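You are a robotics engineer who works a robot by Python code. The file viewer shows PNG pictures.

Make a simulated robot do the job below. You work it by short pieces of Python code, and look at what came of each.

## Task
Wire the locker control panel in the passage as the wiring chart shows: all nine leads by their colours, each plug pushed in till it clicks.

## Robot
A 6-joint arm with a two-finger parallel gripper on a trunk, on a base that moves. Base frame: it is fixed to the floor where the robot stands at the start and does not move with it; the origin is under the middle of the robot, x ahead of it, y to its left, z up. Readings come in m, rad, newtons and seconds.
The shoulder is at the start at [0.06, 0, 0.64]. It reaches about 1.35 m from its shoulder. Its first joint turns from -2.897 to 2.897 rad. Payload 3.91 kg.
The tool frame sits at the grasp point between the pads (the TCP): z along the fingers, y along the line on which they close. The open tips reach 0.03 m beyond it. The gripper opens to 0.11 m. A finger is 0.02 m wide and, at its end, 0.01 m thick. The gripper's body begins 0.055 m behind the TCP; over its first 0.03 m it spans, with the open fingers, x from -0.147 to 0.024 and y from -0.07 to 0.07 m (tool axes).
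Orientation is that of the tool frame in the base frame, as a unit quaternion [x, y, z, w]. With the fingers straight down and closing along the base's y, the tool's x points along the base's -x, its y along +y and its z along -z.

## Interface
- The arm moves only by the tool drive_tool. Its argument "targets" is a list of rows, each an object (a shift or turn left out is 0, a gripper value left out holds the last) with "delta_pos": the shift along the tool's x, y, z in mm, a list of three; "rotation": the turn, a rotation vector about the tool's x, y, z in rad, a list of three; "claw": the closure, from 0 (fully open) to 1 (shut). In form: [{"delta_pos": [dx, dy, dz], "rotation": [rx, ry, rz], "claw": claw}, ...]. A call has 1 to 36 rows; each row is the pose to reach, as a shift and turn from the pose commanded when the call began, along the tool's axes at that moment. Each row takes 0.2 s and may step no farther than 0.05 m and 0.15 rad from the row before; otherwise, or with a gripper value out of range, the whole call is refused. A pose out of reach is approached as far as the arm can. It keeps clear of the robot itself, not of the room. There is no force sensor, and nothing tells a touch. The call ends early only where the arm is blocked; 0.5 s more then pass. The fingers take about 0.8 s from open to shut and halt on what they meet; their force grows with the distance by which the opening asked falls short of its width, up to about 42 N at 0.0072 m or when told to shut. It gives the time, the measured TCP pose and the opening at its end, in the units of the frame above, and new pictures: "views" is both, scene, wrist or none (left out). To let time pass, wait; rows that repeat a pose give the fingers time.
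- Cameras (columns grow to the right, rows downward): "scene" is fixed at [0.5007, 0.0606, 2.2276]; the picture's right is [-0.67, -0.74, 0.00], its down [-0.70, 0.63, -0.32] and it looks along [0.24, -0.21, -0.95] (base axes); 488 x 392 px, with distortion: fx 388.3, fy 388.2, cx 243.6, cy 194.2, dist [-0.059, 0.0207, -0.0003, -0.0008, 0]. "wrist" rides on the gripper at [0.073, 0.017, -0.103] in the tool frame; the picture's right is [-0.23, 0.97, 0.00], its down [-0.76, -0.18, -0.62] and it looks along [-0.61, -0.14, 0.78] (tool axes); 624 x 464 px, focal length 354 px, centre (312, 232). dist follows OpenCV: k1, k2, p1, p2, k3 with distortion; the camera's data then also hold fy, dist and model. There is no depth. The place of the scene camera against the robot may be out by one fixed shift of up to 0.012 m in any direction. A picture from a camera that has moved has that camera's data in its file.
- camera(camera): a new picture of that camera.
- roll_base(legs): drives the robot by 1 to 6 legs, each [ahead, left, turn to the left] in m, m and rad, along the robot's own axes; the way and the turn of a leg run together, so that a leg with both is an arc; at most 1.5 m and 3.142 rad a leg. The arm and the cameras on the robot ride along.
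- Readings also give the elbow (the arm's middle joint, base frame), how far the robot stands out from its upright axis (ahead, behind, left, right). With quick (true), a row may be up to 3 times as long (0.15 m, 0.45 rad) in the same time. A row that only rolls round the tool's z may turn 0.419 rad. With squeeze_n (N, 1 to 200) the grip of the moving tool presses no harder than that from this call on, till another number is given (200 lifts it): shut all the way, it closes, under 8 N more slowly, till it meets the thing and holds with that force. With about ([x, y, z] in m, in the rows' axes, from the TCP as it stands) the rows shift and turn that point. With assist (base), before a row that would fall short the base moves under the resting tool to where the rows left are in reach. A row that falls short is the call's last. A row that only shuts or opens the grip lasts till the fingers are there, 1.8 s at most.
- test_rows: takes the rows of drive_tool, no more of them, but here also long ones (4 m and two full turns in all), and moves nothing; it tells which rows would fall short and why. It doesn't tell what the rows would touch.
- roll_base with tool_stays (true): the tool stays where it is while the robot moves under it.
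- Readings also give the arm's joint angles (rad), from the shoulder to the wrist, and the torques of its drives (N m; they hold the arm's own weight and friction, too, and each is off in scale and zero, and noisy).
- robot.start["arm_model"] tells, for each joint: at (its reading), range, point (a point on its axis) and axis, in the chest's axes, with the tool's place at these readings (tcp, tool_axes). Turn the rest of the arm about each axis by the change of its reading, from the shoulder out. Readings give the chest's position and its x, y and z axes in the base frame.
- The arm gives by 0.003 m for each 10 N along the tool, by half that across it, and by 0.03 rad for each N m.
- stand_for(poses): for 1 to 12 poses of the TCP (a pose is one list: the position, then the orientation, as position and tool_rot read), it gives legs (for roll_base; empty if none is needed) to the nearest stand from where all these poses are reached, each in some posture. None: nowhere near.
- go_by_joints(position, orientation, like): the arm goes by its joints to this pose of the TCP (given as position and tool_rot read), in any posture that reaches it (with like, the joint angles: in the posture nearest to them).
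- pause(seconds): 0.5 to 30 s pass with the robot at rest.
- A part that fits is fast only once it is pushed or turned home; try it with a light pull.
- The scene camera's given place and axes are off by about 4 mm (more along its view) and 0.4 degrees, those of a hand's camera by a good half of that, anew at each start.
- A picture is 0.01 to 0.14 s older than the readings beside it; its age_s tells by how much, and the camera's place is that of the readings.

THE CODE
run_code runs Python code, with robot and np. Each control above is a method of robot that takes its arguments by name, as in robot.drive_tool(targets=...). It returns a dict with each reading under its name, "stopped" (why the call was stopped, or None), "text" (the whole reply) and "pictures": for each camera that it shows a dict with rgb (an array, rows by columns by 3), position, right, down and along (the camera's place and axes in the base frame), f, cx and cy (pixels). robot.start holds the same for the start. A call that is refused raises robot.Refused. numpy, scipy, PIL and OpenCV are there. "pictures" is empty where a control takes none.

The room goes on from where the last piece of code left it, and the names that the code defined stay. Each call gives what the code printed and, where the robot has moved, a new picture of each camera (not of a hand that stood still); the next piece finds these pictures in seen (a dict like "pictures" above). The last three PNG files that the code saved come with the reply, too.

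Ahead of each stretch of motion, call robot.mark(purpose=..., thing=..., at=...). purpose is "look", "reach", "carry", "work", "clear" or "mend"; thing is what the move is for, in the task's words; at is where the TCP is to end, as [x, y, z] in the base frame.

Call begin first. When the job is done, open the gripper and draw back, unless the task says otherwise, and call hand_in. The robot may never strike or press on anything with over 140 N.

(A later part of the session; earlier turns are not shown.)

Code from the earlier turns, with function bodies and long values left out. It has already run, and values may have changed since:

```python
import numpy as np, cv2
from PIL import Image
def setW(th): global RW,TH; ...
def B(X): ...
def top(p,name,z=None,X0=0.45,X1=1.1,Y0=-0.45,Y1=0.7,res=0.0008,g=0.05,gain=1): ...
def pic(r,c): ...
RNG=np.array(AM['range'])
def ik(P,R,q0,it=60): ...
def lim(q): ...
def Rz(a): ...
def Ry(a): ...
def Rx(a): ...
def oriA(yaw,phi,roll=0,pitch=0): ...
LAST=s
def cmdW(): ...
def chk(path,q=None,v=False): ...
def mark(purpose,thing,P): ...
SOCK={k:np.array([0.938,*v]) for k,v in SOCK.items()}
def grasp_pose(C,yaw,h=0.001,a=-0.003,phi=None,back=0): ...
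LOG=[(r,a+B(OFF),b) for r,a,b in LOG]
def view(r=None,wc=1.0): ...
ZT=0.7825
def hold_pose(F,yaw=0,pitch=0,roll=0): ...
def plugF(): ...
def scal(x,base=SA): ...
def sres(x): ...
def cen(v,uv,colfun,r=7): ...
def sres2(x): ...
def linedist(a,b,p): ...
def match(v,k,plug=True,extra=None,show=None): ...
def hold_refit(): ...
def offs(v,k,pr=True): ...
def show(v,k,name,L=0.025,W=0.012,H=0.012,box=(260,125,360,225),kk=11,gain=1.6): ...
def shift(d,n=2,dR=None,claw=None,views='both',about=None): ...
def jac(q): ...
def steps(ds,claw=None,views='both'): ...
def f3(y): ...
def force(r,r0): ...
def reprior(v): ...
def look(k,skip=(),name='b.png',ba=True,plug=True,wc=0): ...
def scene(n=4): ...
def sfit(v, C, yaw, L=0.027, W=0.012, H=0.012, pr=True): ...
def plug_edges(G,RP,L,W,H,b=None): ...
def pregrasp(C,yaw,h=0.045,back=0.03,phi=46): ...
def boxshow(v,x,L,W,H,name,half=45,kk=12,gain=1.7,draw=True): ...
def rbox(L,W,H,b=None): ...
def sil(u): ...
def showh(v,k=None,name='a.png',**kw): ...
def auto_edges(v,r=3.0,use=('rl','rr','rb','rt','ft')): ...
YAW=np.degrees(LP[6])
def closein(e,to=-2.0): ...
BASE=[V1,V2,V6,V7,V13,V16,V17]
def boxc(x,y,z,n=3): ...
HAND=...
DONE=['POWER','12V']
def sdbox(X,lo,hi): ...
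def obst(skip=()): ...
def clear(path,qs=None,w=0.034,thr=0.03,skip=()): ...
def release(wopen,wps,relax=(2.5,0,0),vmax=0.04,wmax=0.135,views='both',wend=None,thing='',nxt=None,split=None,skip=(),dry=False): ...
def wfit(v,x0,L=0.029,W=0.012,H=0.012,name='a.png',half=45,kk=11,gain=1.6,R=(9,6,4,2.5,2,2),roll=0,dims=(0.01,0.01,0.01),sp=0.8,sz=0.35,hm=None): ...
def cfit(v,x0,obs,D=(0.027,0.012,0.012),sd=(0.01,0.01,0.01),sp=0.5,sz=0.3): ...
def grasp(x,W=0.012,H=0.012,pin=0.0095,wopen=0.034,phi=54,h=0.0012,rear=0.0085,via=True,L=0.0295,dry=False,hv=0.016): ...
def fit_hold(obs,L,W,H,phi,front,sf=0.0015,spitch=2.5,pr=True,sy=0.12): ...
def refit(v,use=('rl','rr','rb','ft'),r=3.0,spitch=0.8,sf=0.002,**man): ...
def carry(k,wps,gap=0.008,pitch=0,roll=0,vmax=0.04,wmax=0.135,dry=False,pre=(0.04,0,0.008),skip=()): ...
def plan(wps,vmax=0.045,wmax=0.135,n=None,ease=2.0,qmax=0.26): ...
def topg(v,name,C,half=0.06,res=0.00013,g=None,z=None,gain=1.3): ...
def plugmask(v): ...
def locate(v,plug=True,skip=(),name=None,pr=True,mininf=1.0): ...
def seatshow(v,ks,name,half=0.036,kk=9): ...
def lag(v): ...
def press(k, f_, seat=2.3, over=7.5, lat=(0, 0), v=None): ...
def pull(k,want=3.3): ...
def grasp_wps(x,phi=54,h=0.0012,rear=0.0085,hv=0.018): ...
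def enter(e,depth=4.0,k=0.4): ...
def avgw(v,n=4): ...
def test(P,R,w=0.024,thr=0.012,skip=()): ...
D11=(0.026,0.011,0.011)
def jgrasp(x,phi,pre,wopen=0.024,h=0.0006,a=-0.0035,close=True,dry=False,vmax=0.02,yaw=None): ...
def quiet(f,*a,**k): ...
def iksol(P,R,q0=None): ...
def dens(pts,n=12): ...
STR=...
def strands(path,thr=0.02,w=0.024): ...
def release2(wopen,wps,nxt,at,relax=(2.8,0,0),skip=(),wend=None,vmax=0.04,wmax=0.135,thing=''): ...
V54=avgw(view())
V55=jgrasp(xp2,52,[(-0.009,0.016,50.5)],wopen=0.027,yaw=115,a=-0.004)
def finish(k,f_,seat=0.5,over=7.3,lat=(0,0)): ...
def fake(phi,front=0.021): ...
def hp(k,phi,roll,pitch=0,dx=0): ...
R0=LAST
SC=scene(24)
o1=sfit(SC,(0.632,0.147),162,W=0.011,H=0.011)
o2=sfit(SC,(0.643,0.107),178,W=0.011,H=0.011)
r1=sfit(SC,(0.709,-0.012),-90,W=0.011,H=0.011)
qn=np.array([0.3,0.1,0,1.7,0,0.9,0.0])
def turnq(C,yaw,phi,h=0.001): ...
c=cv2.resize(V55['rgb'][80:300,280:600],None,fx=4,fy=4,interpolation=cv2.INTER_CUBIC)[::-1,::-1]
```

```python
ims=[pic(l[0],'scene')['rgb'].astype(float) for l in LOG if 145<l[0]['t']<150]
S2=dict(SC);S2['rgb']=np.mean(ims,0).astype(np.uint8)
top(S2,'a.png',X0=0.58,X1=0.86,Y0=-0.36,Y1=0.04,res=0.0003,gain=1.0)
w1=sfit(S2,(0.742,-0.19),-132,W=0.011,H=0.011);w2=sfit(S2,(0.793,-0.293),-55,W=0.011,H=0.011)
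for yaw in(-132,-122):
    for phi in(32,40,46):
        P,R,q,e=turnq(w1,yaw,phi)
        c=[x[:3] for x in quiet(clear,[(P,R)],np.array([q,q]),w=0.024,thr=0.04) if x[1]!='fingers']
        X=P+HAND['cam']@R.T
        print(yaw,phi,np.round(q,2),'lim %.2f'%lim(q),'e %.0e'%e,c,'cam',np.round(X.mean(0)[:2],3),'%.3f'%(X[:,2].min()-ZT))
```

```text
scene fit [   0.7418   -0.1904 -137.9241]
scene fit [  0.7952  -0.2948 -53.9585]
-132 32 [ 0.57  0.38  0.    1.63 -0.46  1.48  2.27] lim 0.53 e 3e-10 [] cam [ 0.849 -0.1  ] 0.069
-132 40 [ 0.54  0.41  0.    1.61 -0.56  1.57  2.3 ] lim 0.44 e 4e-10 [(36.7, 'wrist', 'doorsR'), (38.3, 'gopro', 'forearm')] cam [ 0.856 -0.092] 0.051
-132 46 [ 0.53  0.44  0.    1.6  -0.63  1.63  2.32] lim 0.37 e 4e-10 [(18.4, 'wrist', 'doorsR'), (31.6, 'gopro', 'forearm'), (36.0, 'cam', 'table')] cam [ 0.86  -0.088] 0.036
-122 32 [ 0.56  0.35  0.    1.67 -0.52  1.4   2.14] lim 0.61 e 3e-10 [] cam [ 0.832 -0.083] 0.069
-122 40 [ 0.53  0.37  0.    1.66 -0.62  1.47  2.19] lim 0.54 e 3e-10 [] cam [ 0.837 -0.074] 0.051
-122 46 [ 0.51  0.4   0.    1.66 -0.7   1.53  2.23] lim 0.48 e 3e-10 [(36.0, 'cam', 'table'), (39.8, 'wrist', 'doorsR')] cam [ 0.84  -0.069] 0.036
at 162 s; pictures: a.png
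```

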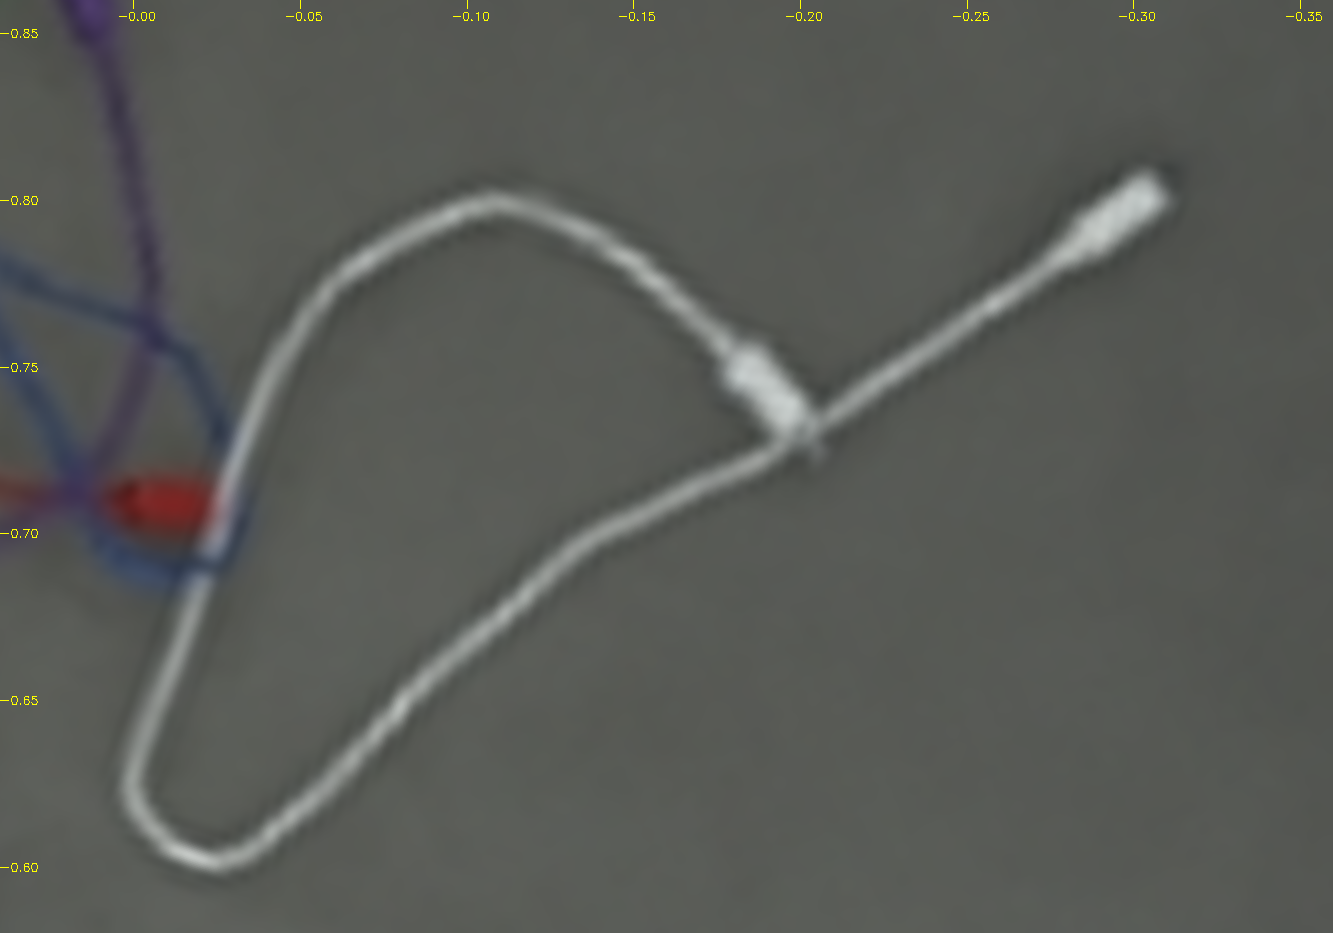

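```python
STR['purple4']=dens([(0.885,0.224,1.036),(0.85,0.22,1.02),(0.80,0.215,0.96),(0.75,0.21,0.88),(0.70,0.225,0.82)])
STR['purpleF']=dens([(0.885,0.0,0.873),(0.84,0.008,0.87),(0.79,0.05,0.86),(0.735,0.13,0.845),(0.70,0.21,0.82)])
P,R=cmdW()
Pp,Rp=grasp_pose(w1[:2],-130,h=0.048,a=-0.022,phi=33)
Rr=lambda yaw,phi,roll: Rz(yaw)@Rx(roll)@oriA(0,phi)
wps=[(P+[-0.028,-0.012,0.012],R),(np.array([0.81,-0.10,0.925]),Rr(-18,42,18)),(np.array([0.775,-0.17,0.925]),Rr(-70,34,3)),(Pp+[0,-0.005,0.025],oriA(-118,33)),(Pp,Rp)]
pa=release(0.024,wps,relax=(4.0,0,-0.3),skip=['F'],dry=True);strands(pa)
qs=chk(pa,v=True)
```

```text
rows 24 min margin 0.451 max dq 0.26 end [ 0.5474  0.3647  0.      1.5557 -0.4791  1.5563  2.2222]
clear [(10.2, 'fingers', 'doorsR', 0)]
strands [(8, 'fingers', 'purpleF', 2), (17, 'body', 'greenD', 0)]
[[ 0.569   0.22    0.      1.782   1.04    0.56   -0.688 ]
 [ 0.57    0.2311  0.      1.7712  1.0224  0.5744 -0.673 ]
 [ 0.57    0.2311  0.      1.7712  1.0224  0.5744 -0.673 ]
 [ 0.5739  0.2199  0.      1.7813  1.0223  0.5779 -0.6748]
 [ 0.5883  0.1878  0.      1.8095  1.0216  0.5911 -0.6812]
 [ 0.6146  0.1436  0.      1.839   0.9467  0.5791 -0.6213]
 [ 0.6221  0.1096  0.      1.8517  0.7294  0.5116 -0.4114]
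 [ 0.6196  0.0901  0.      1.8571  0.4749  0.4633 -0.154 ]
 [ 0.6121  0.0799  0.      1.8617  0.2351  0.4429  0.1058]
 [ 0.6034  0.0762  0.      1.8595  0.0065  0.4569  0.3659]
 [ 0.593   0.0787  0.      1.8492 -0.2086  0.5085  0.6259]
 [ 0.5815  0.0884  0.      1.8298 -0.376   0.5953  0.8521]
 [ 0.5708  0.1037  0.      1.8042 -0.4807  0.6978  1.0228]
 [ 0.561   0.1232  0.      1.7743 -0.5437  0.8068  1.1584]
 [ 0.552   0.1454  0.      1.7421 -0.5802  0.9169  1.275 ]
 [ 0.5425  0.1681  0.      1.7101 -0.6003  1.0242  1.3848]
 [ 0.5347  0.1912  0.      1.6826 -0.6106  1.1208  1.4953]
 [ 0.5302  0.2151  0.      1.6587 -0.612   1.2069  1.6056]
 [ 0.5287  0.2398  0.      1.6368 -0.605   1.285   1.7149]
 [ 0.53    0.2653  0.      1.6158 -0.5903  1.3567  1.8231]
 [ 0.5339  0.2917  0.      1.5951 -0.5681  1.4226  1.9304]
 [ 0.54    0.3192  0.      1.574  -0.5388  1.4836  2.0367]
 [ 0.5445  0.3445  0.      1.5611 -0.5076  1.5282  2.1369]
 [ 0.5465  0.3597  0.      1.557  -0.4865  1.5496  2.2009]
 [ 0.5474  0.3647  0.      1.5557 -0.4791  1.5563  2.2222]]
rows 24 min margin 0.451 max dq 0.26 end [ 0.5474  0.3647  0.      1.5557 -0.4791  1.5563  2.2222]
at 162 s; pictures: none, as the robot has not moved
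```

```python
release2(0.024,wps,'white lead, first plug',grasp_pose(w1[:2],-132,h=0.001,a=-0.004,phi=37)[0],relax=(4.0,0,-0.3),skip=['F'],wend=0.028)
V58=avgw(view())
boxshow(V58,w1,0.026,0.011,0.011,'a.png',gain=1.0)
```

```text
rows 24 min margin 0.451 max dq 0.26 end [ 0.5474  0.3647  0.      1.5557 -0.4791  1.5563  2.2222]
clear [(10.2, 'fingers', 'doorsR', 0)]
strands [(8, 'fingers', 'purpleF', 2), (17, 'body', 'greenD', 0)]
t 167.7 P [ 0.7597 -0.1664  0.8605] err mm [-1.3621  1.0443 -0.6065] rot err deg [ 0.0389 -0.0213  0.0833] w 0.0277
at 168 s; pictures: scene, wrist, a.png
```

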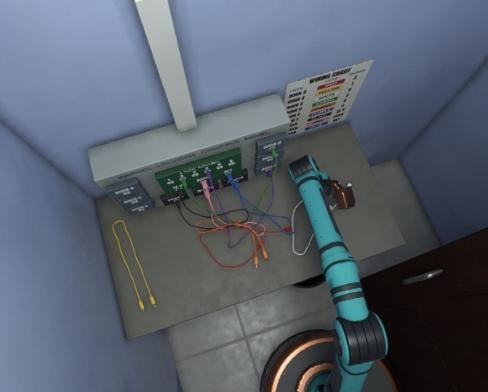

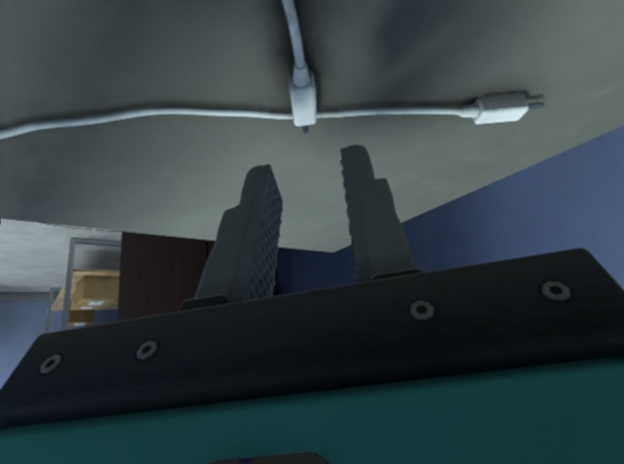

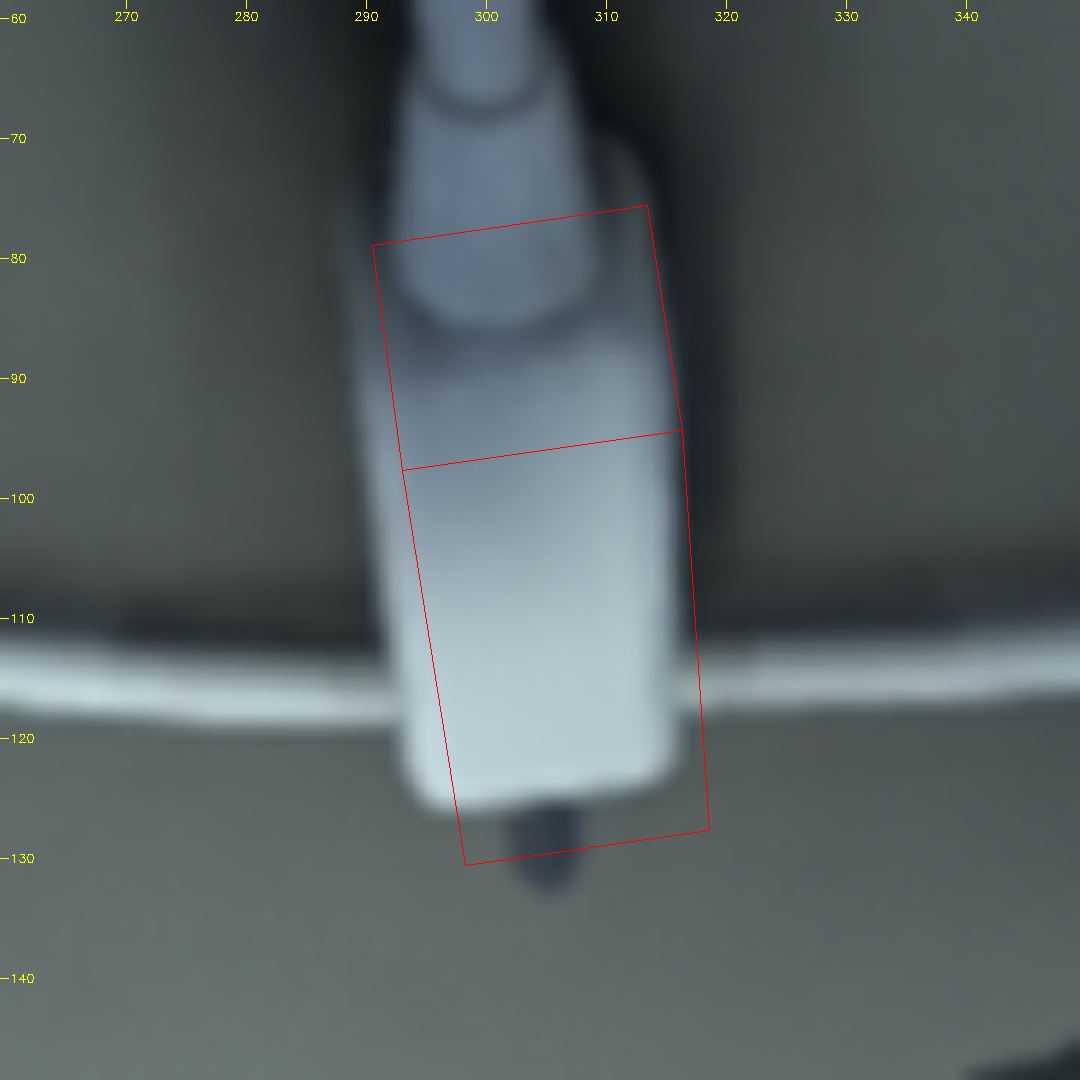

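```python
ob=dict(rb0=(287,73),rb1=(312.6,69),rt0=(289.3,91),rt1=(315.2,87.3),ft0=(293.6,126.8),ft1=(316.3,123.5))
xw=cfit(V58,w1,ob,D=D11)
xw_=cfit(V58,w1,ob,D=D11,sp=6,sz=3)
xw_=cfit(V58,w1,ob,D=D11,sd=(2,1,1))
boxshow(V58,xw,0.026,0.011,0.011,'a.png',gain=1.5)
boxshow(V58,w2,0.026,0.011,0.011,'b.png',gain=1.5)
```

```text
corner fit [ 744.4 -186.6 -139.5    0.2   -0.5   26.    11.    11. ] max res 1.3 shift mm [2.6 3.8]
corner fit [ 746.2 -184.9 -139.5    2.3   -0.5   26.    11.    11. ] max res 1.3 shift mm [4.4 5.5]
corner fit [ 743.8 -187.1 -139.5    0.    -0.    26.9   12.    10.5] max res 0.4 shift mm [2.  3.3]
at 168 s; pictures: a.png, b.png
```

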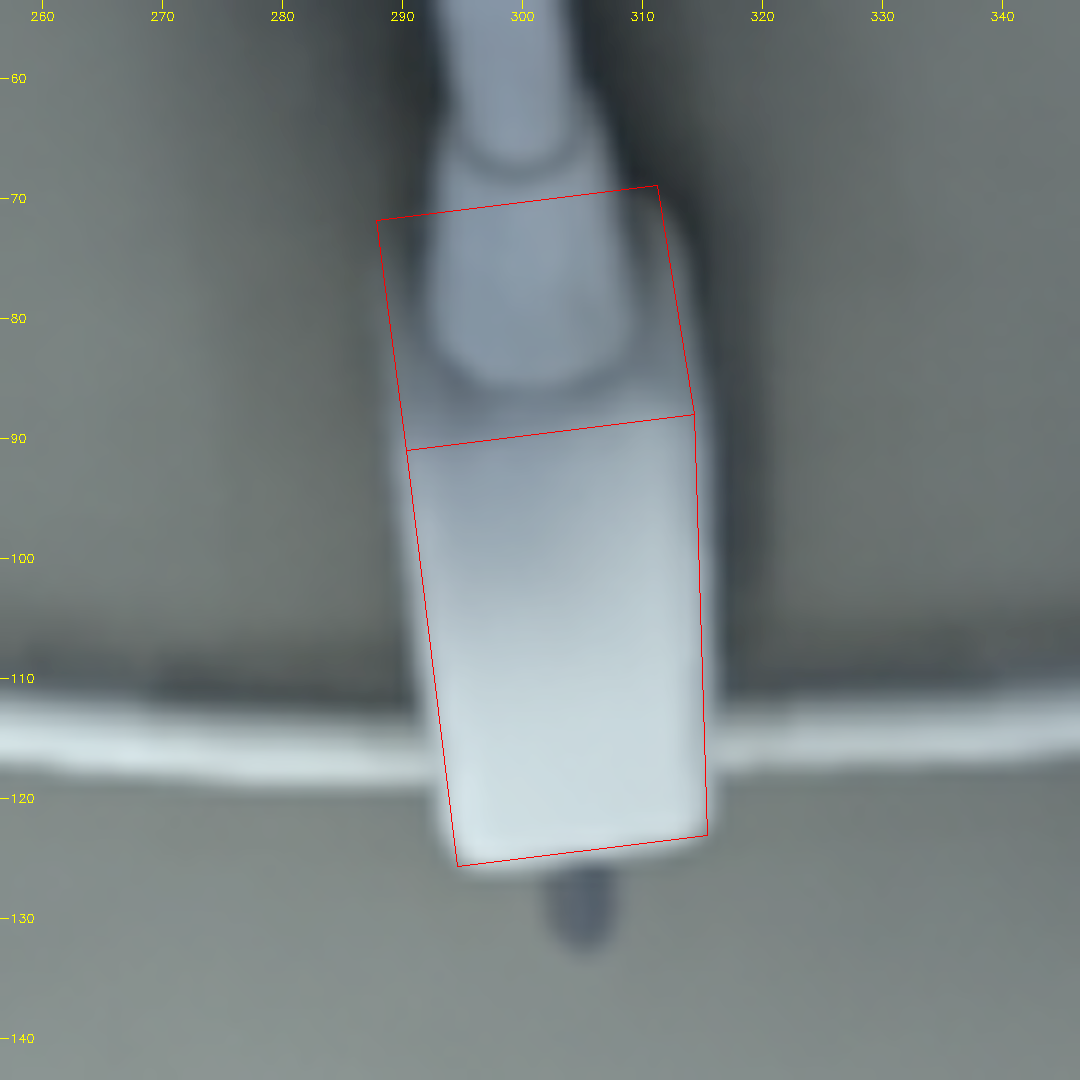

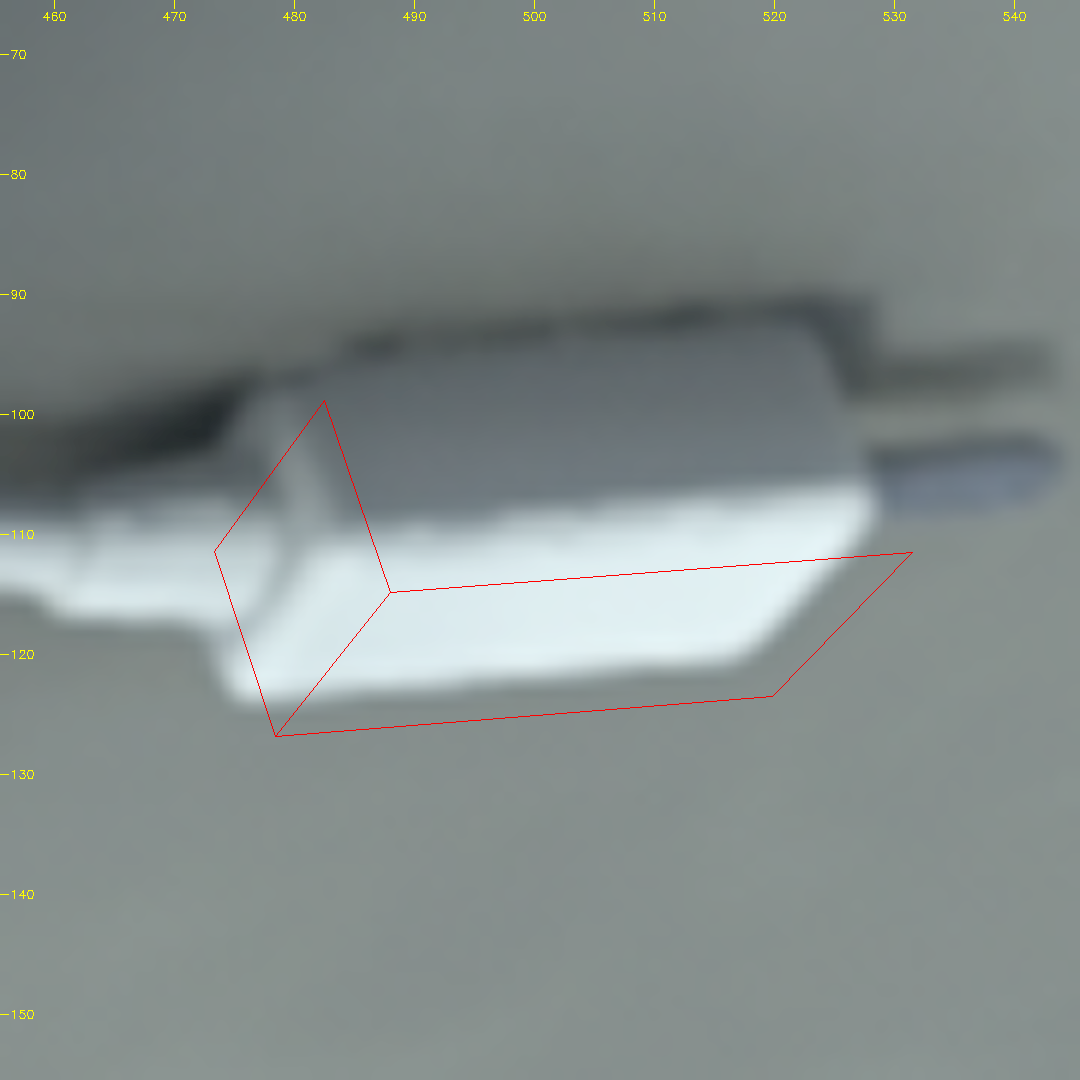

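```python
pre=[(-0.009,0.018,36)]
pa=jgrasp(xw,37,pre,wopen=0.028,yaw=-136,a=-0.004,dry=True);strands(pa)
V59=jgrasp(xw,37,pre,wopen=0.028,yaw=-136,a=-0.004)
showh(V59,None,'a.png',gain=1.6)
```

```text
rows 5 min margin 0.421 max dq 0.05 end [ 0.557   0.4125  0.      1.591  -0.4968  1.5698  2.3393]
clear [(0.6, 'fingers', 'table', 4)]
strands []
rows 5 min margin 0.421 max dq 0.05 end [ 0.557   0.4125  0.      1.591  -0.4968  1.5698  2.3393]
clear [(0.6, 'fingers', 'table', 4)]
t 169.6 P [ 0.7528 -0.1762  0.8129] err mm [-1.6943  0.6136 -0.1772] rot err deg [ 0.2313 -0.1736  0.1661] w 0.0107
at 170 s; pictures: scene, wrist, a.png
```

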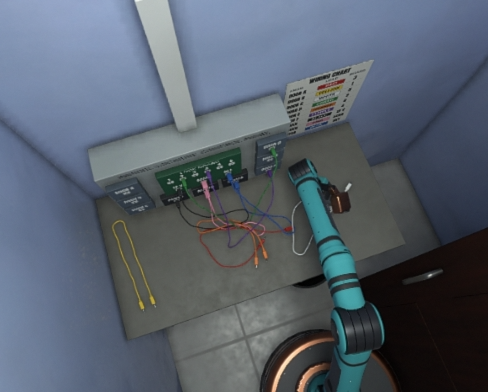

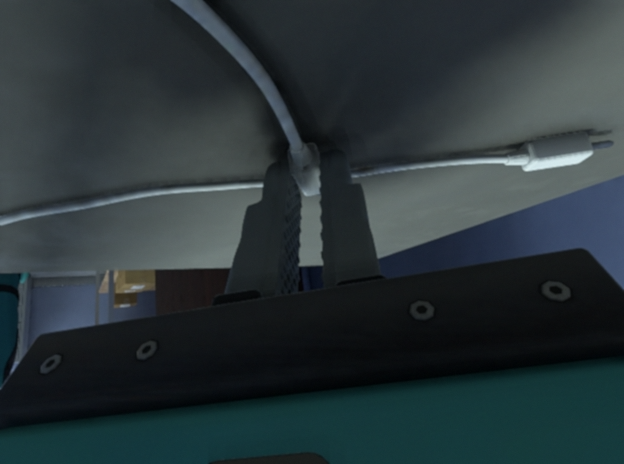

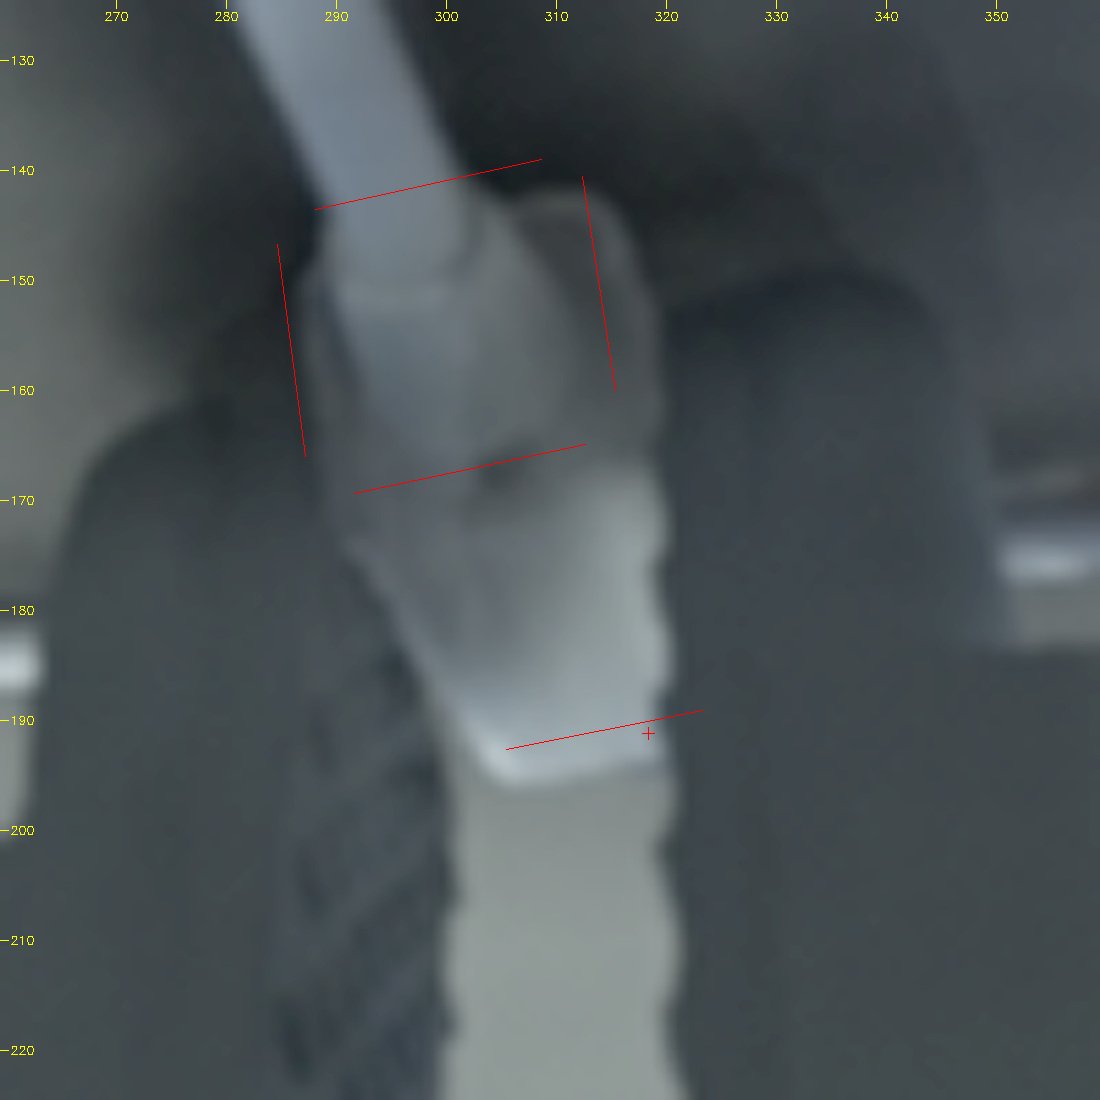

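```python
o=refit(V59,use=(),rl=[(287.5,154),(289.7,168)],ft=[(307,195.6),(316,193.8)],rb=[(306,143.4),(312,142.2)],rr=[(315.3,147),(316.3,152)],spitch=0.8,sf=0.003)
F=plugF();print(F)
wps=[hold_pose(F+[0,0.004,0.05],-128,0),hold_pose([0.735,-0.15,0.95],-90,0),hold_pose([0.755,-0.02,1.045],-45,0),hold_pose([0.81,0.12,1.06],-12,0)]
AIM=np.array([0.1,0.45])
pa=carry('5',wps,dry=True);strands(pa,w=0.011)
qs=chk(pa,v=True)
```

```text
hold front,y,up,pitch [21.84  0.12  4.16 -0.78] [0.97 0.11 0.4  0.58] res [ 0.2 -0.4  0.3  0.3 -0.6 -0.4 -0.9 -1.2]
[ 0.7316 -0.1991  0.7873]
rows 22 min margin 0.436 max dq 0.13 end [ 0.1907  0.2041  0.      1.4181 -0.161   0.9047  0.2742]
clear [(5.5, 'fingers', 'board', 22), (8.1, 'fingers', 'table', 0), (9.3, 'gopro', 'box', 22), (17.7, 'fingers', 'plug 4', 22)]
strands []
[[ 0.555   0.401   0.      1.6    -0.494   1.566   2.34  ]
 [ 0.5548  0.404   0.      1.5891 -0.5018  1.5705  2.3213]
 [ 0.5478  0.3785  0.      1.5832 -0.5169  1.5715  2.2658]
 [ 0.532   0.3345  0.      1.5825 -0.5467  1.5566  2.1617]
 [ 0.5129  0.2901  0.      1.5935 -0.5788  1.5242  2.0515]
 [ 0.4935  0.2484  0.      1.6092 -0.6068  1.4844  1.9453]
 [ 0.4739  0.2087  0.      1.6254 -0.6288  1.4402  1.8405]
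 [ 0.454   0.1711  0.      1.6387 -0.6432  1.3945  1.7351]
 [ 0.4332  0.1366  0.      1.645  -0.6477  1.3501  1.6271]
 [ 0.4108  0.1043  0.      1.647  -0.6433  1.3077  1.5174]
 [ 0.3874  0.0746  0.      1.6466 -0.6307  1.2664  1.4066]
 [ 0.3632  0.0479  0.      1.6451 -0.6101  1.2255  1.2951]
 [ 0.3384  0.0246  0.      1.6443 -0.5822  1.1839  1.1835]
 [ 0.3131  0.0049  0.      1.6466 -0.5479  1.14    1.0728]
 [ 0.2877 -0.0087  0.      1.6503 -0.5077  1.0935  0.9623]
 [ 0.2629 -0.0091  0.      1.6421 -0.4596  1.0499  0.8468]
 [ 0.2394  0.0015  0.      1.6239 -0.4034  1.0102  0.7251]
 [ 0.2171  0.0221  0.      1.597  -0.3392  0.9752  0.5971]
 [ 0.1957  0.0531  0.      1.5632 -0.268   0.9439  0.4641]
 [ 0.1786  0.097   0.      1.5253 -0.1993  0.9142  0.3411]
 [ 0.1812  0.1537  0.      1.4719 -0.1683  0.9029  0.2868]
 [ 0.1884  0.1914  0.      1.4321 -0.1628  0.9039  0.2773]
 [ 0.1907  0.2041  0.      1.4181 -0.161   0.9047  0.2742]]
rows 22 min margin 0.436 max dq 0.13 end [ 0.1907  0.2041  0.      1.4181 -0.161   0.9047  0.2742]
at 170 s; pictures: none, as the robot has not moved
```

```python
mark('carry','white lead, first plug to socket 5',hold_pose(SOCK['5']-[0.022,0,0],YAW)[0])
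carry('5',wps,pitch=-1,wmax=0.14)
VIEWS=BASE.copy();v,e,f_,ang=look('5',wc=1,name=None);R0=LAST;VS=v
showh(avgw(v),'5','a.png')
SC=scene(6);top(SC,'c.png',X0=0.52,X1=1.0,Y0=-0.38,Y1=0.35,res=0.0006,gain=1.4)
```

```text
rows 21 min margin 0.436 max dq 0.13 end [ 0.1897  0.1982  0.      1.4307 -0.1687  0.8815  0.2807]
clear [(5.6, 'fingers', 'board', 21), (9.6, 'fingers', 'table', 0), (10.2, 'gopro', 'box', 21), (17.7, 'fingers', 'plug 4', 21)]
t 174.3 P [0.8725 0.1808 1.0629] err mm [-0.6762 -0.6869 -0.0538] rot err deg [-0.1408  0.1401 -0.3097] w 0.0108
D tpl [ 1. -0.] inf 4 bad 0.08; E det [1.1 0.3]; F tpl [1.  0.5] inf 31 bad 0.03; 2 tpl [0.3 0. ] inf 9 bad 0.03; 3 det [0.3 0.2]; 4 tpl [0.5 0. ] inf 7 bad 0.06; 12V tpl [0.1 0.3] inf 16 bad 0.02; SCAN tpl [0.4 0.4] inf 15 bad 0.44 REJ; NET tpl [0.6 0.4] inf 19 bad 0.21; ROUTER tpl [0.8 0.6] inf 9 bad 0.12
layout [ 927.3  244.6 1062.6 1036.6  959.6  855.6    6.2    0.2] sd [0.7 0.2 0.3 0.3 0.3 0.3 1.3 0.4]
mount [ 0.86  1.61  1.38  0.04 -0.08  0.16  0.88] [0.36 0.25 0.62 0.06 0.04 0.05 0.22] chi2 70 181
[-0.25 -0.63  0.08  0.    0.01  0.  ] {'D': (0.0, 0.0), 'E': (-0.1, -0.0), 'F': (0.1, 0.0), '2': (-0.1, 0.1), '3': (0.1, -0.2), '4': (-0.0, 0.1), '12V': (0.1, -0.0), 'NET': (0.0, -0.1), 'ROUTER': (-0.1, 0.1)}
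tau [1.33, -36.73, 0.86, -20.67, -0.13, -1.35, 0.07]
5 tip mm [-9.11 -0.89  0.65] front mm [-23.11  -0.82   0.45] yaw,pitch,roll [-0.3  -0.85 -0.18] pose-cmd [-0.57 -0.93 -0.12]
at 174 s; pictures: scene, wrist, a.png, c.png
```

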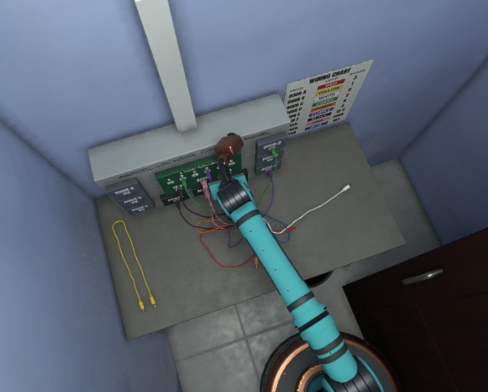

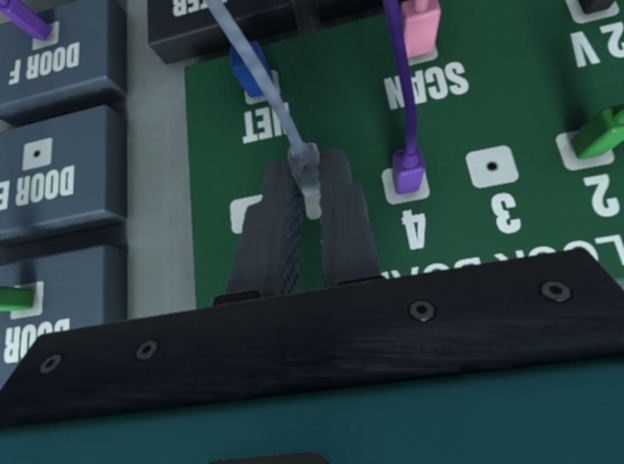

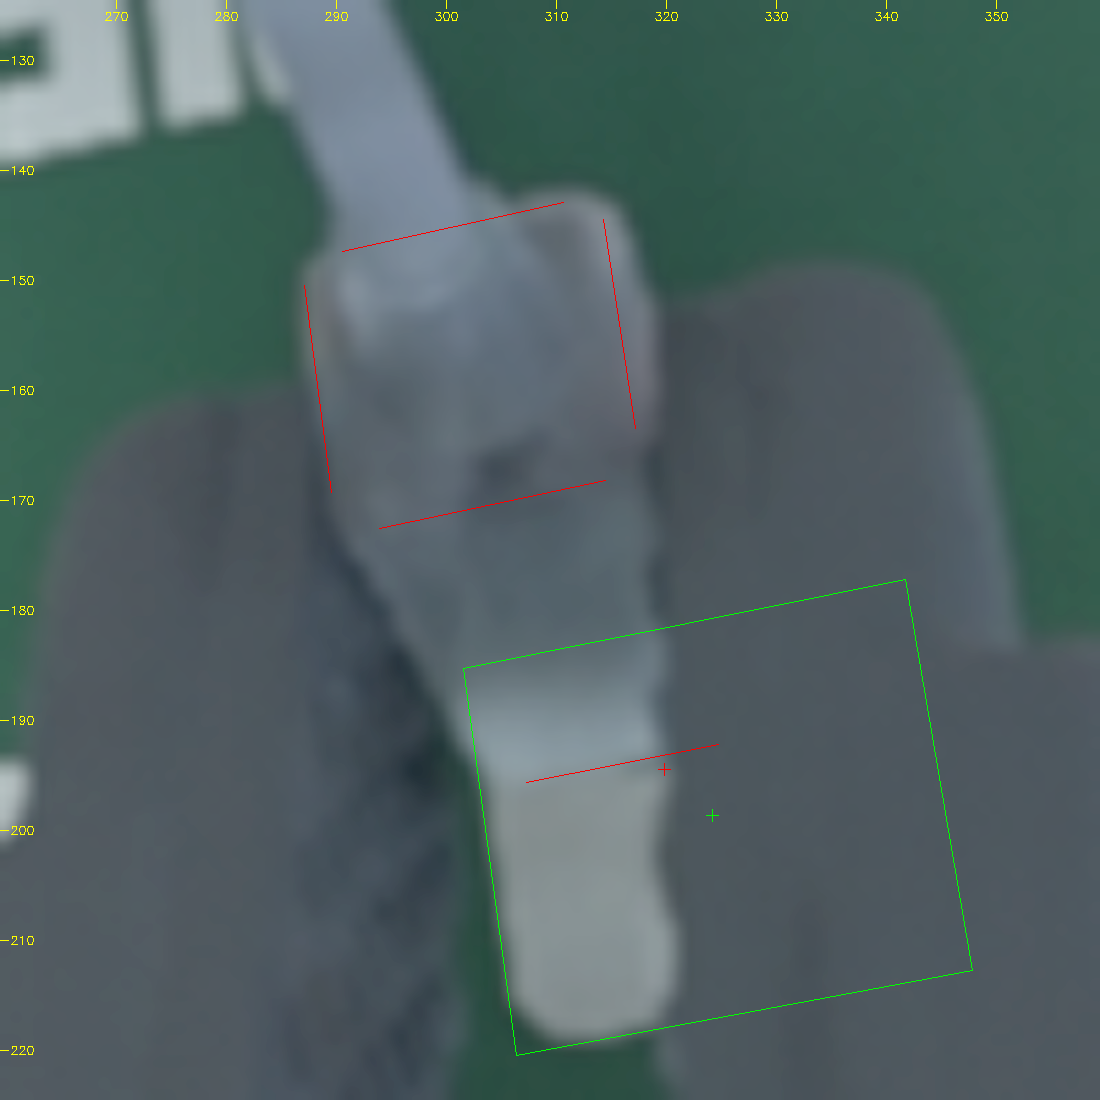

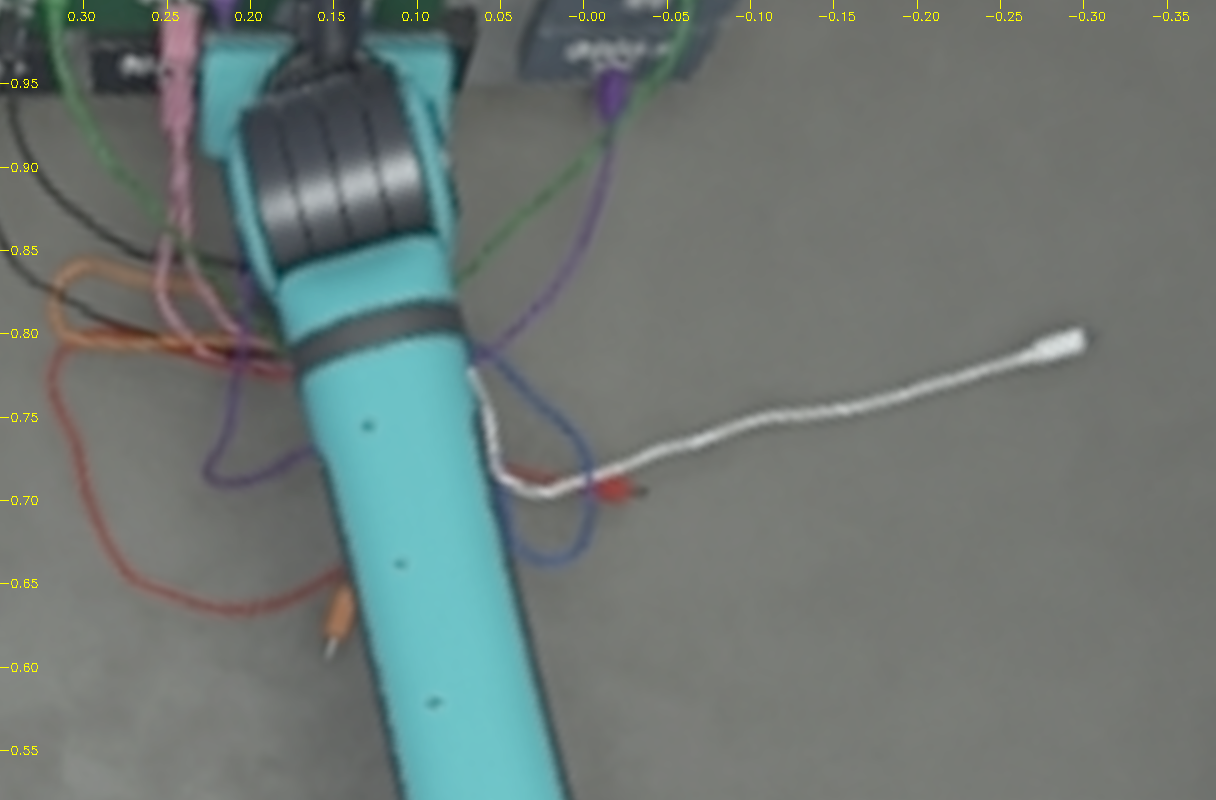

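```python
mark('work','white lead, first plug into socket 5',hold_pose(SOCK['5'],YAW)[0])
enter(e,8.0)
v,e,f_,ang=look('5',name=None);print('F',np.round(force(LAST,R0),1))
showh(avgw(v),'5','a.png')
```

```text
cmd [17.11  0.62 -0.25]
t 176.5 P [0.889  0.1811 1.0631] err mm [-1.3335 -1.1176  0.3962] rot err deg [-0.0645  0.3044 -0.2592] w 0.0108
D tpl [-0.4 -0.4] inf 5 bad 0.03; E tpl [-0.1 -0.4] inf 23 bad 0.03; F tpl [ 0.2 -0.3] inf 23 bad 0.01; 2 tpl [0.3 0. ] inf 5 bad 0.06; 3 det [-0.1 -0.1]; 4 tpl [-0.4 -0.2] inf 7 bad 0.08; 6 tpl [-0.5 -0.2] inf 6 bad 0.00; 12V tpl [ 0.5 -0.3] inf 4 bad 0.00; SCAN tpl [ 0.  -0.5] inf 15 bad 0.41 REJ; NET tpl [-0.4 -0.3] inf 16 bad 0.17
layout [ 927.2  244.5 1062.7 1036.6  959.7  855.6    5.9    0.2] sd [0.7 0.2 0.3 0.3 0.3 0.3 1.3 0.4]
mount [ 0.85  1.72  1.34  0.07 -0.07  0.18  0.89] [0.35 0.24 0.61 0.06 0.04 0.05 0.21] chi2 80 199
[ 0.43  0.47 -0.   -0.12  0.03 -0.14] {'D': (-0.0, -0.1), 'E': (-0.1, 0.1), 'F': (-0.0, 0.1), '2': (-0.2, -0.0), '3': (0.0, 0.1), '4': (0.2, 0.0), '6': (0.0, -0.0), '12V': (0.0, -0.1), 'NET': (0.2, -0.1)}
tau [-1.89, -34.77, 0.4, -20.49, 0.25, -2.41, 0.1]
5 tip mm [8.01 0.29 0.83] front mm [-5.99  0.39  0.66] yaw,pitch,roll [-0.4  -0.7  -0.15] pose-cmd [-0.59 -0.34  0.45]
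F [-4.2 -3.6  0.6]
at 176 s; pictures: scene, wrist, a.png
```

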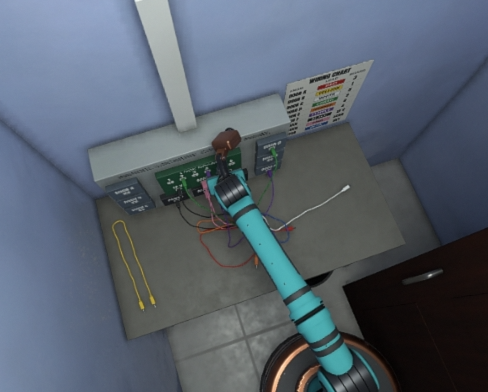

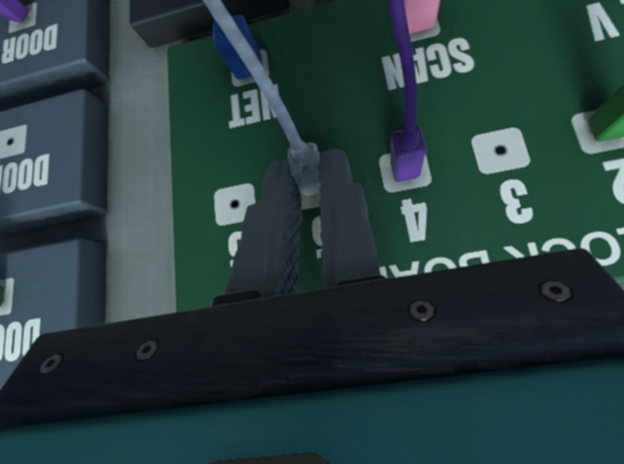

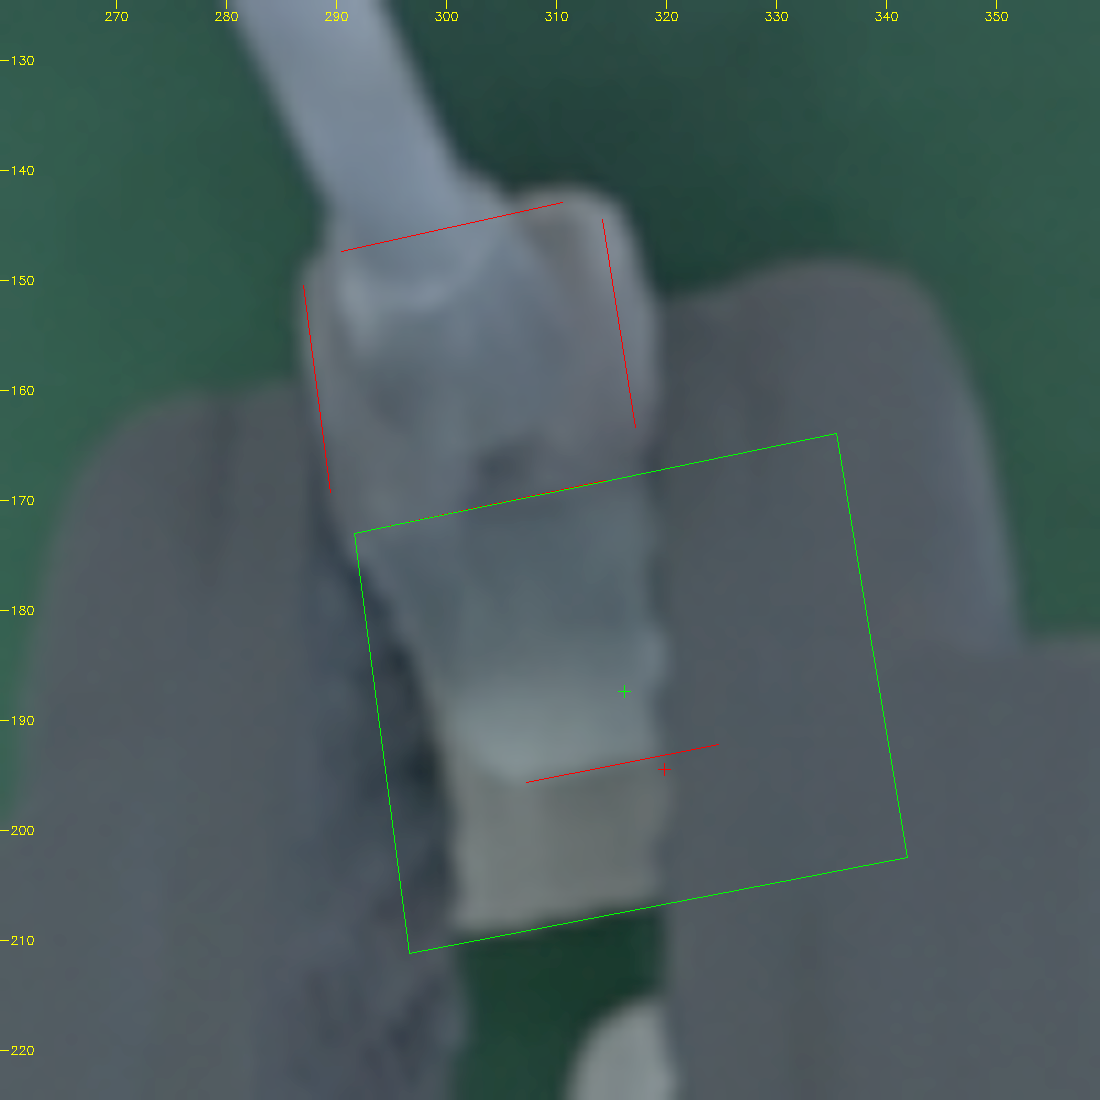

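```python
def finish(k,f_,seat=0.5,over=7.3,lat=(0,0),want=3.9):
    v,e,f=quiet(press,k,f_,seat=seat,over=over,lat=lat);offs(v,k);Fp=force(LAST,R0);print('press F',np.round(Fp,1))
    if f[0]>-0.0025 and Fp[0]<-14:
        v2,e2,f2=quiet(pull,k,want);offs(v2,k);print('pull F',np.round(force(LAST,R0),1),'moved on pull mm %.2f'%(1e3*(f2[0]-f[0])));v=v2
    showh(avgw(v),k,'a.png')
finish('5',f_,seat=0.3)
```

```text
5 tip mm [14.09  0.32  0.53] front mm [0.09 0.37 0.6 ] yaw,pitch,roll [-0.19  0.28 -0.15] pose-cmd [-8.13 -0.55  0.92]
press F [-27.6  -4.2  -2.3]
5 tip mm [14.05  0.28  0.76] front mm [0.05 0.27 0.53] yaw,pitch,roll [ 0.05 -0.93  0.11] pose-cmd [ 3.68 -0.81  0.18]
pull F [5.6 0.6 0.7] moved on pull mm -0.04
at 180 s; pictures: scene, wrist, a.png
```

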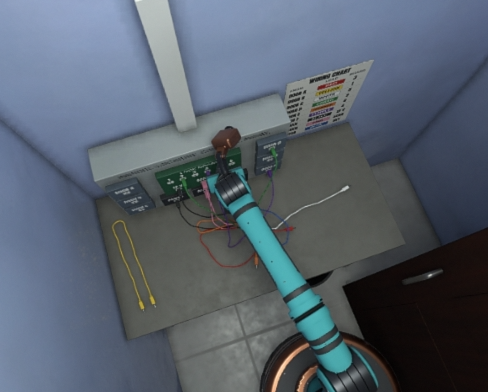

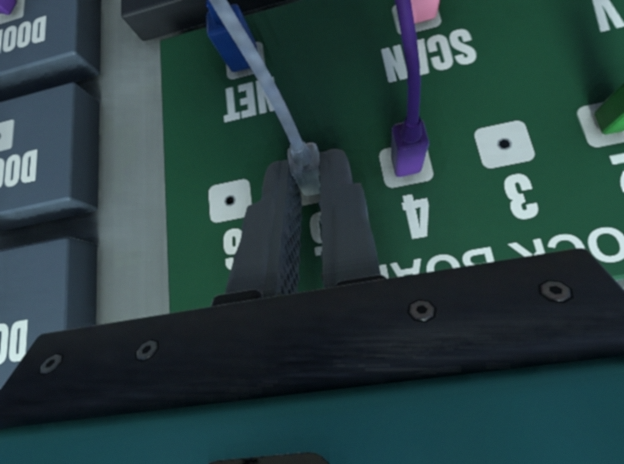

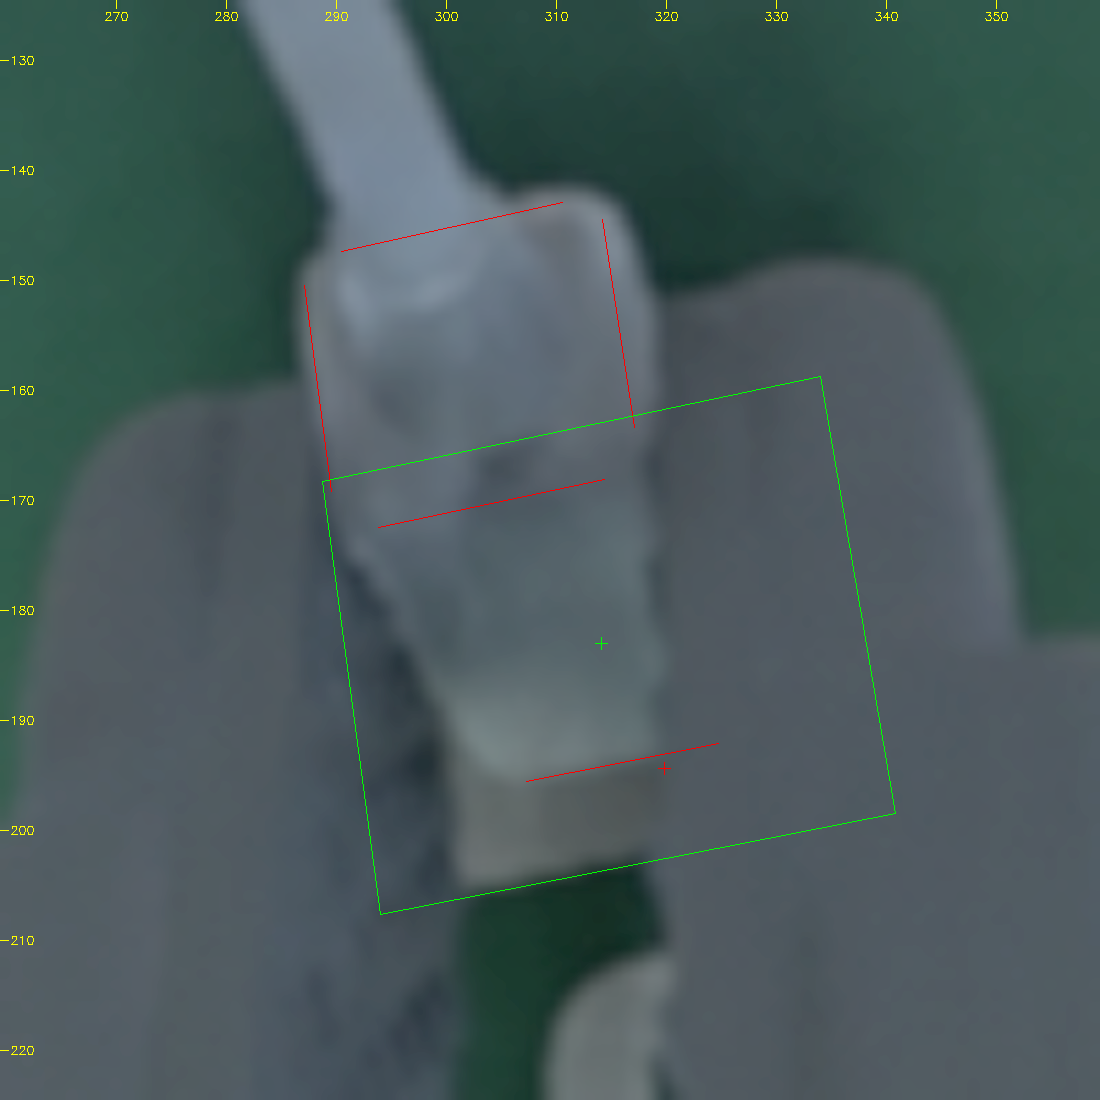

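```python
DONE.append('5');BASE.append(VS)
SC=scene(12);w2=sfit(SC,(0.793,-0.285),-76,W=0.011,H=0.011)
top(SC,'a.png',X0=0.6,X1=0.92,Y0=-0.34,Y1=0.12,res=0.0004,gain=1.3)
STR['white5']=dens([(0.885,0.182,1.036),(0.85,0.165,1.02),(0.80,0.13,0.98),(0.745,0.085,0.92),(0.695,0.05,0.86),(0.71,-0.02,0.82),(0.74,-0.1,0.79)])
P,R=cmdW()
Pp,Rp=grasp_pose(w2[:2],-78,h=0.045,a=-0.03,phi=48)
wps=[(P+[-0.035,0,0.02],R),(np.array([0.79,0.10,1.10]),oriA(-12,38)),(np.array([0.76,-0.08,1.06]),oriA(-42,41)),(Pp+[-0.003,0.012,0.06],oriA(-72,46)),(Pp,Rp)]
pa=release(0.024,wps,relax=(3.4,-0.6,0),skip=['5'],dry=True);strands(pa)
pp=[grasp_pose(w2[:2],-79,h=0.001,a=-0.004,phi=54.5)];clear(pp,chk(pp,chk(pa)[-1]),w=0.026);strands(pp)
for phi in(54,55,56):
    p=[hp('C',phi,0)];print(phi,quiet(clear,p,None,w=0.024,thr=0.02))
```

```text
scene fit [  0.7916  -0.2803 -76.2675]
rows 20 min margin 0.778 max dq 0.13 end [ 0.5699  0.2579  0.      1.7875 -0.9722  0.996   1.7205]
clear [(5.8, 'fingers', 'board', 0), (10.0, 'gopro', 'box', 0), (10.7, 'fingers', 'plug 4', 2)]
strands [(11, 'fingers', 'white5', 2), (16, 'fingers', 'purple4', 3)]
rows 20 min margin 0.778 max dq 0.13 end [ 0.5699  0.2579  0.      1.7875 -0.9722  0.996   1.7205]
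rows 1 min margin 0.728 max dq 0.19 end [ 0.5794  0.3136  0.      1.8372 -1.1638  0.9785  1.9084]
clear [(1.0, 'fingers', 'table', 0), (14.7, 'cam', 'table', 0)]
strands [(19, 'cam', 'white5', 0)]
54 [(5.6, 'gopro', 'doorsL', 0), (8.6, 'fingers', 'doorsL', 0)]
55 [(8.7, 'gopro', 'doorsL', 0), (8.9, 'fingers', 'doorsL', 0)]
56 [(9.2, 'fingers', 'doorsL', 0), (11.8, 'gopro', 'doorsL', 0)]
at 180 s; pictures: a.png
```

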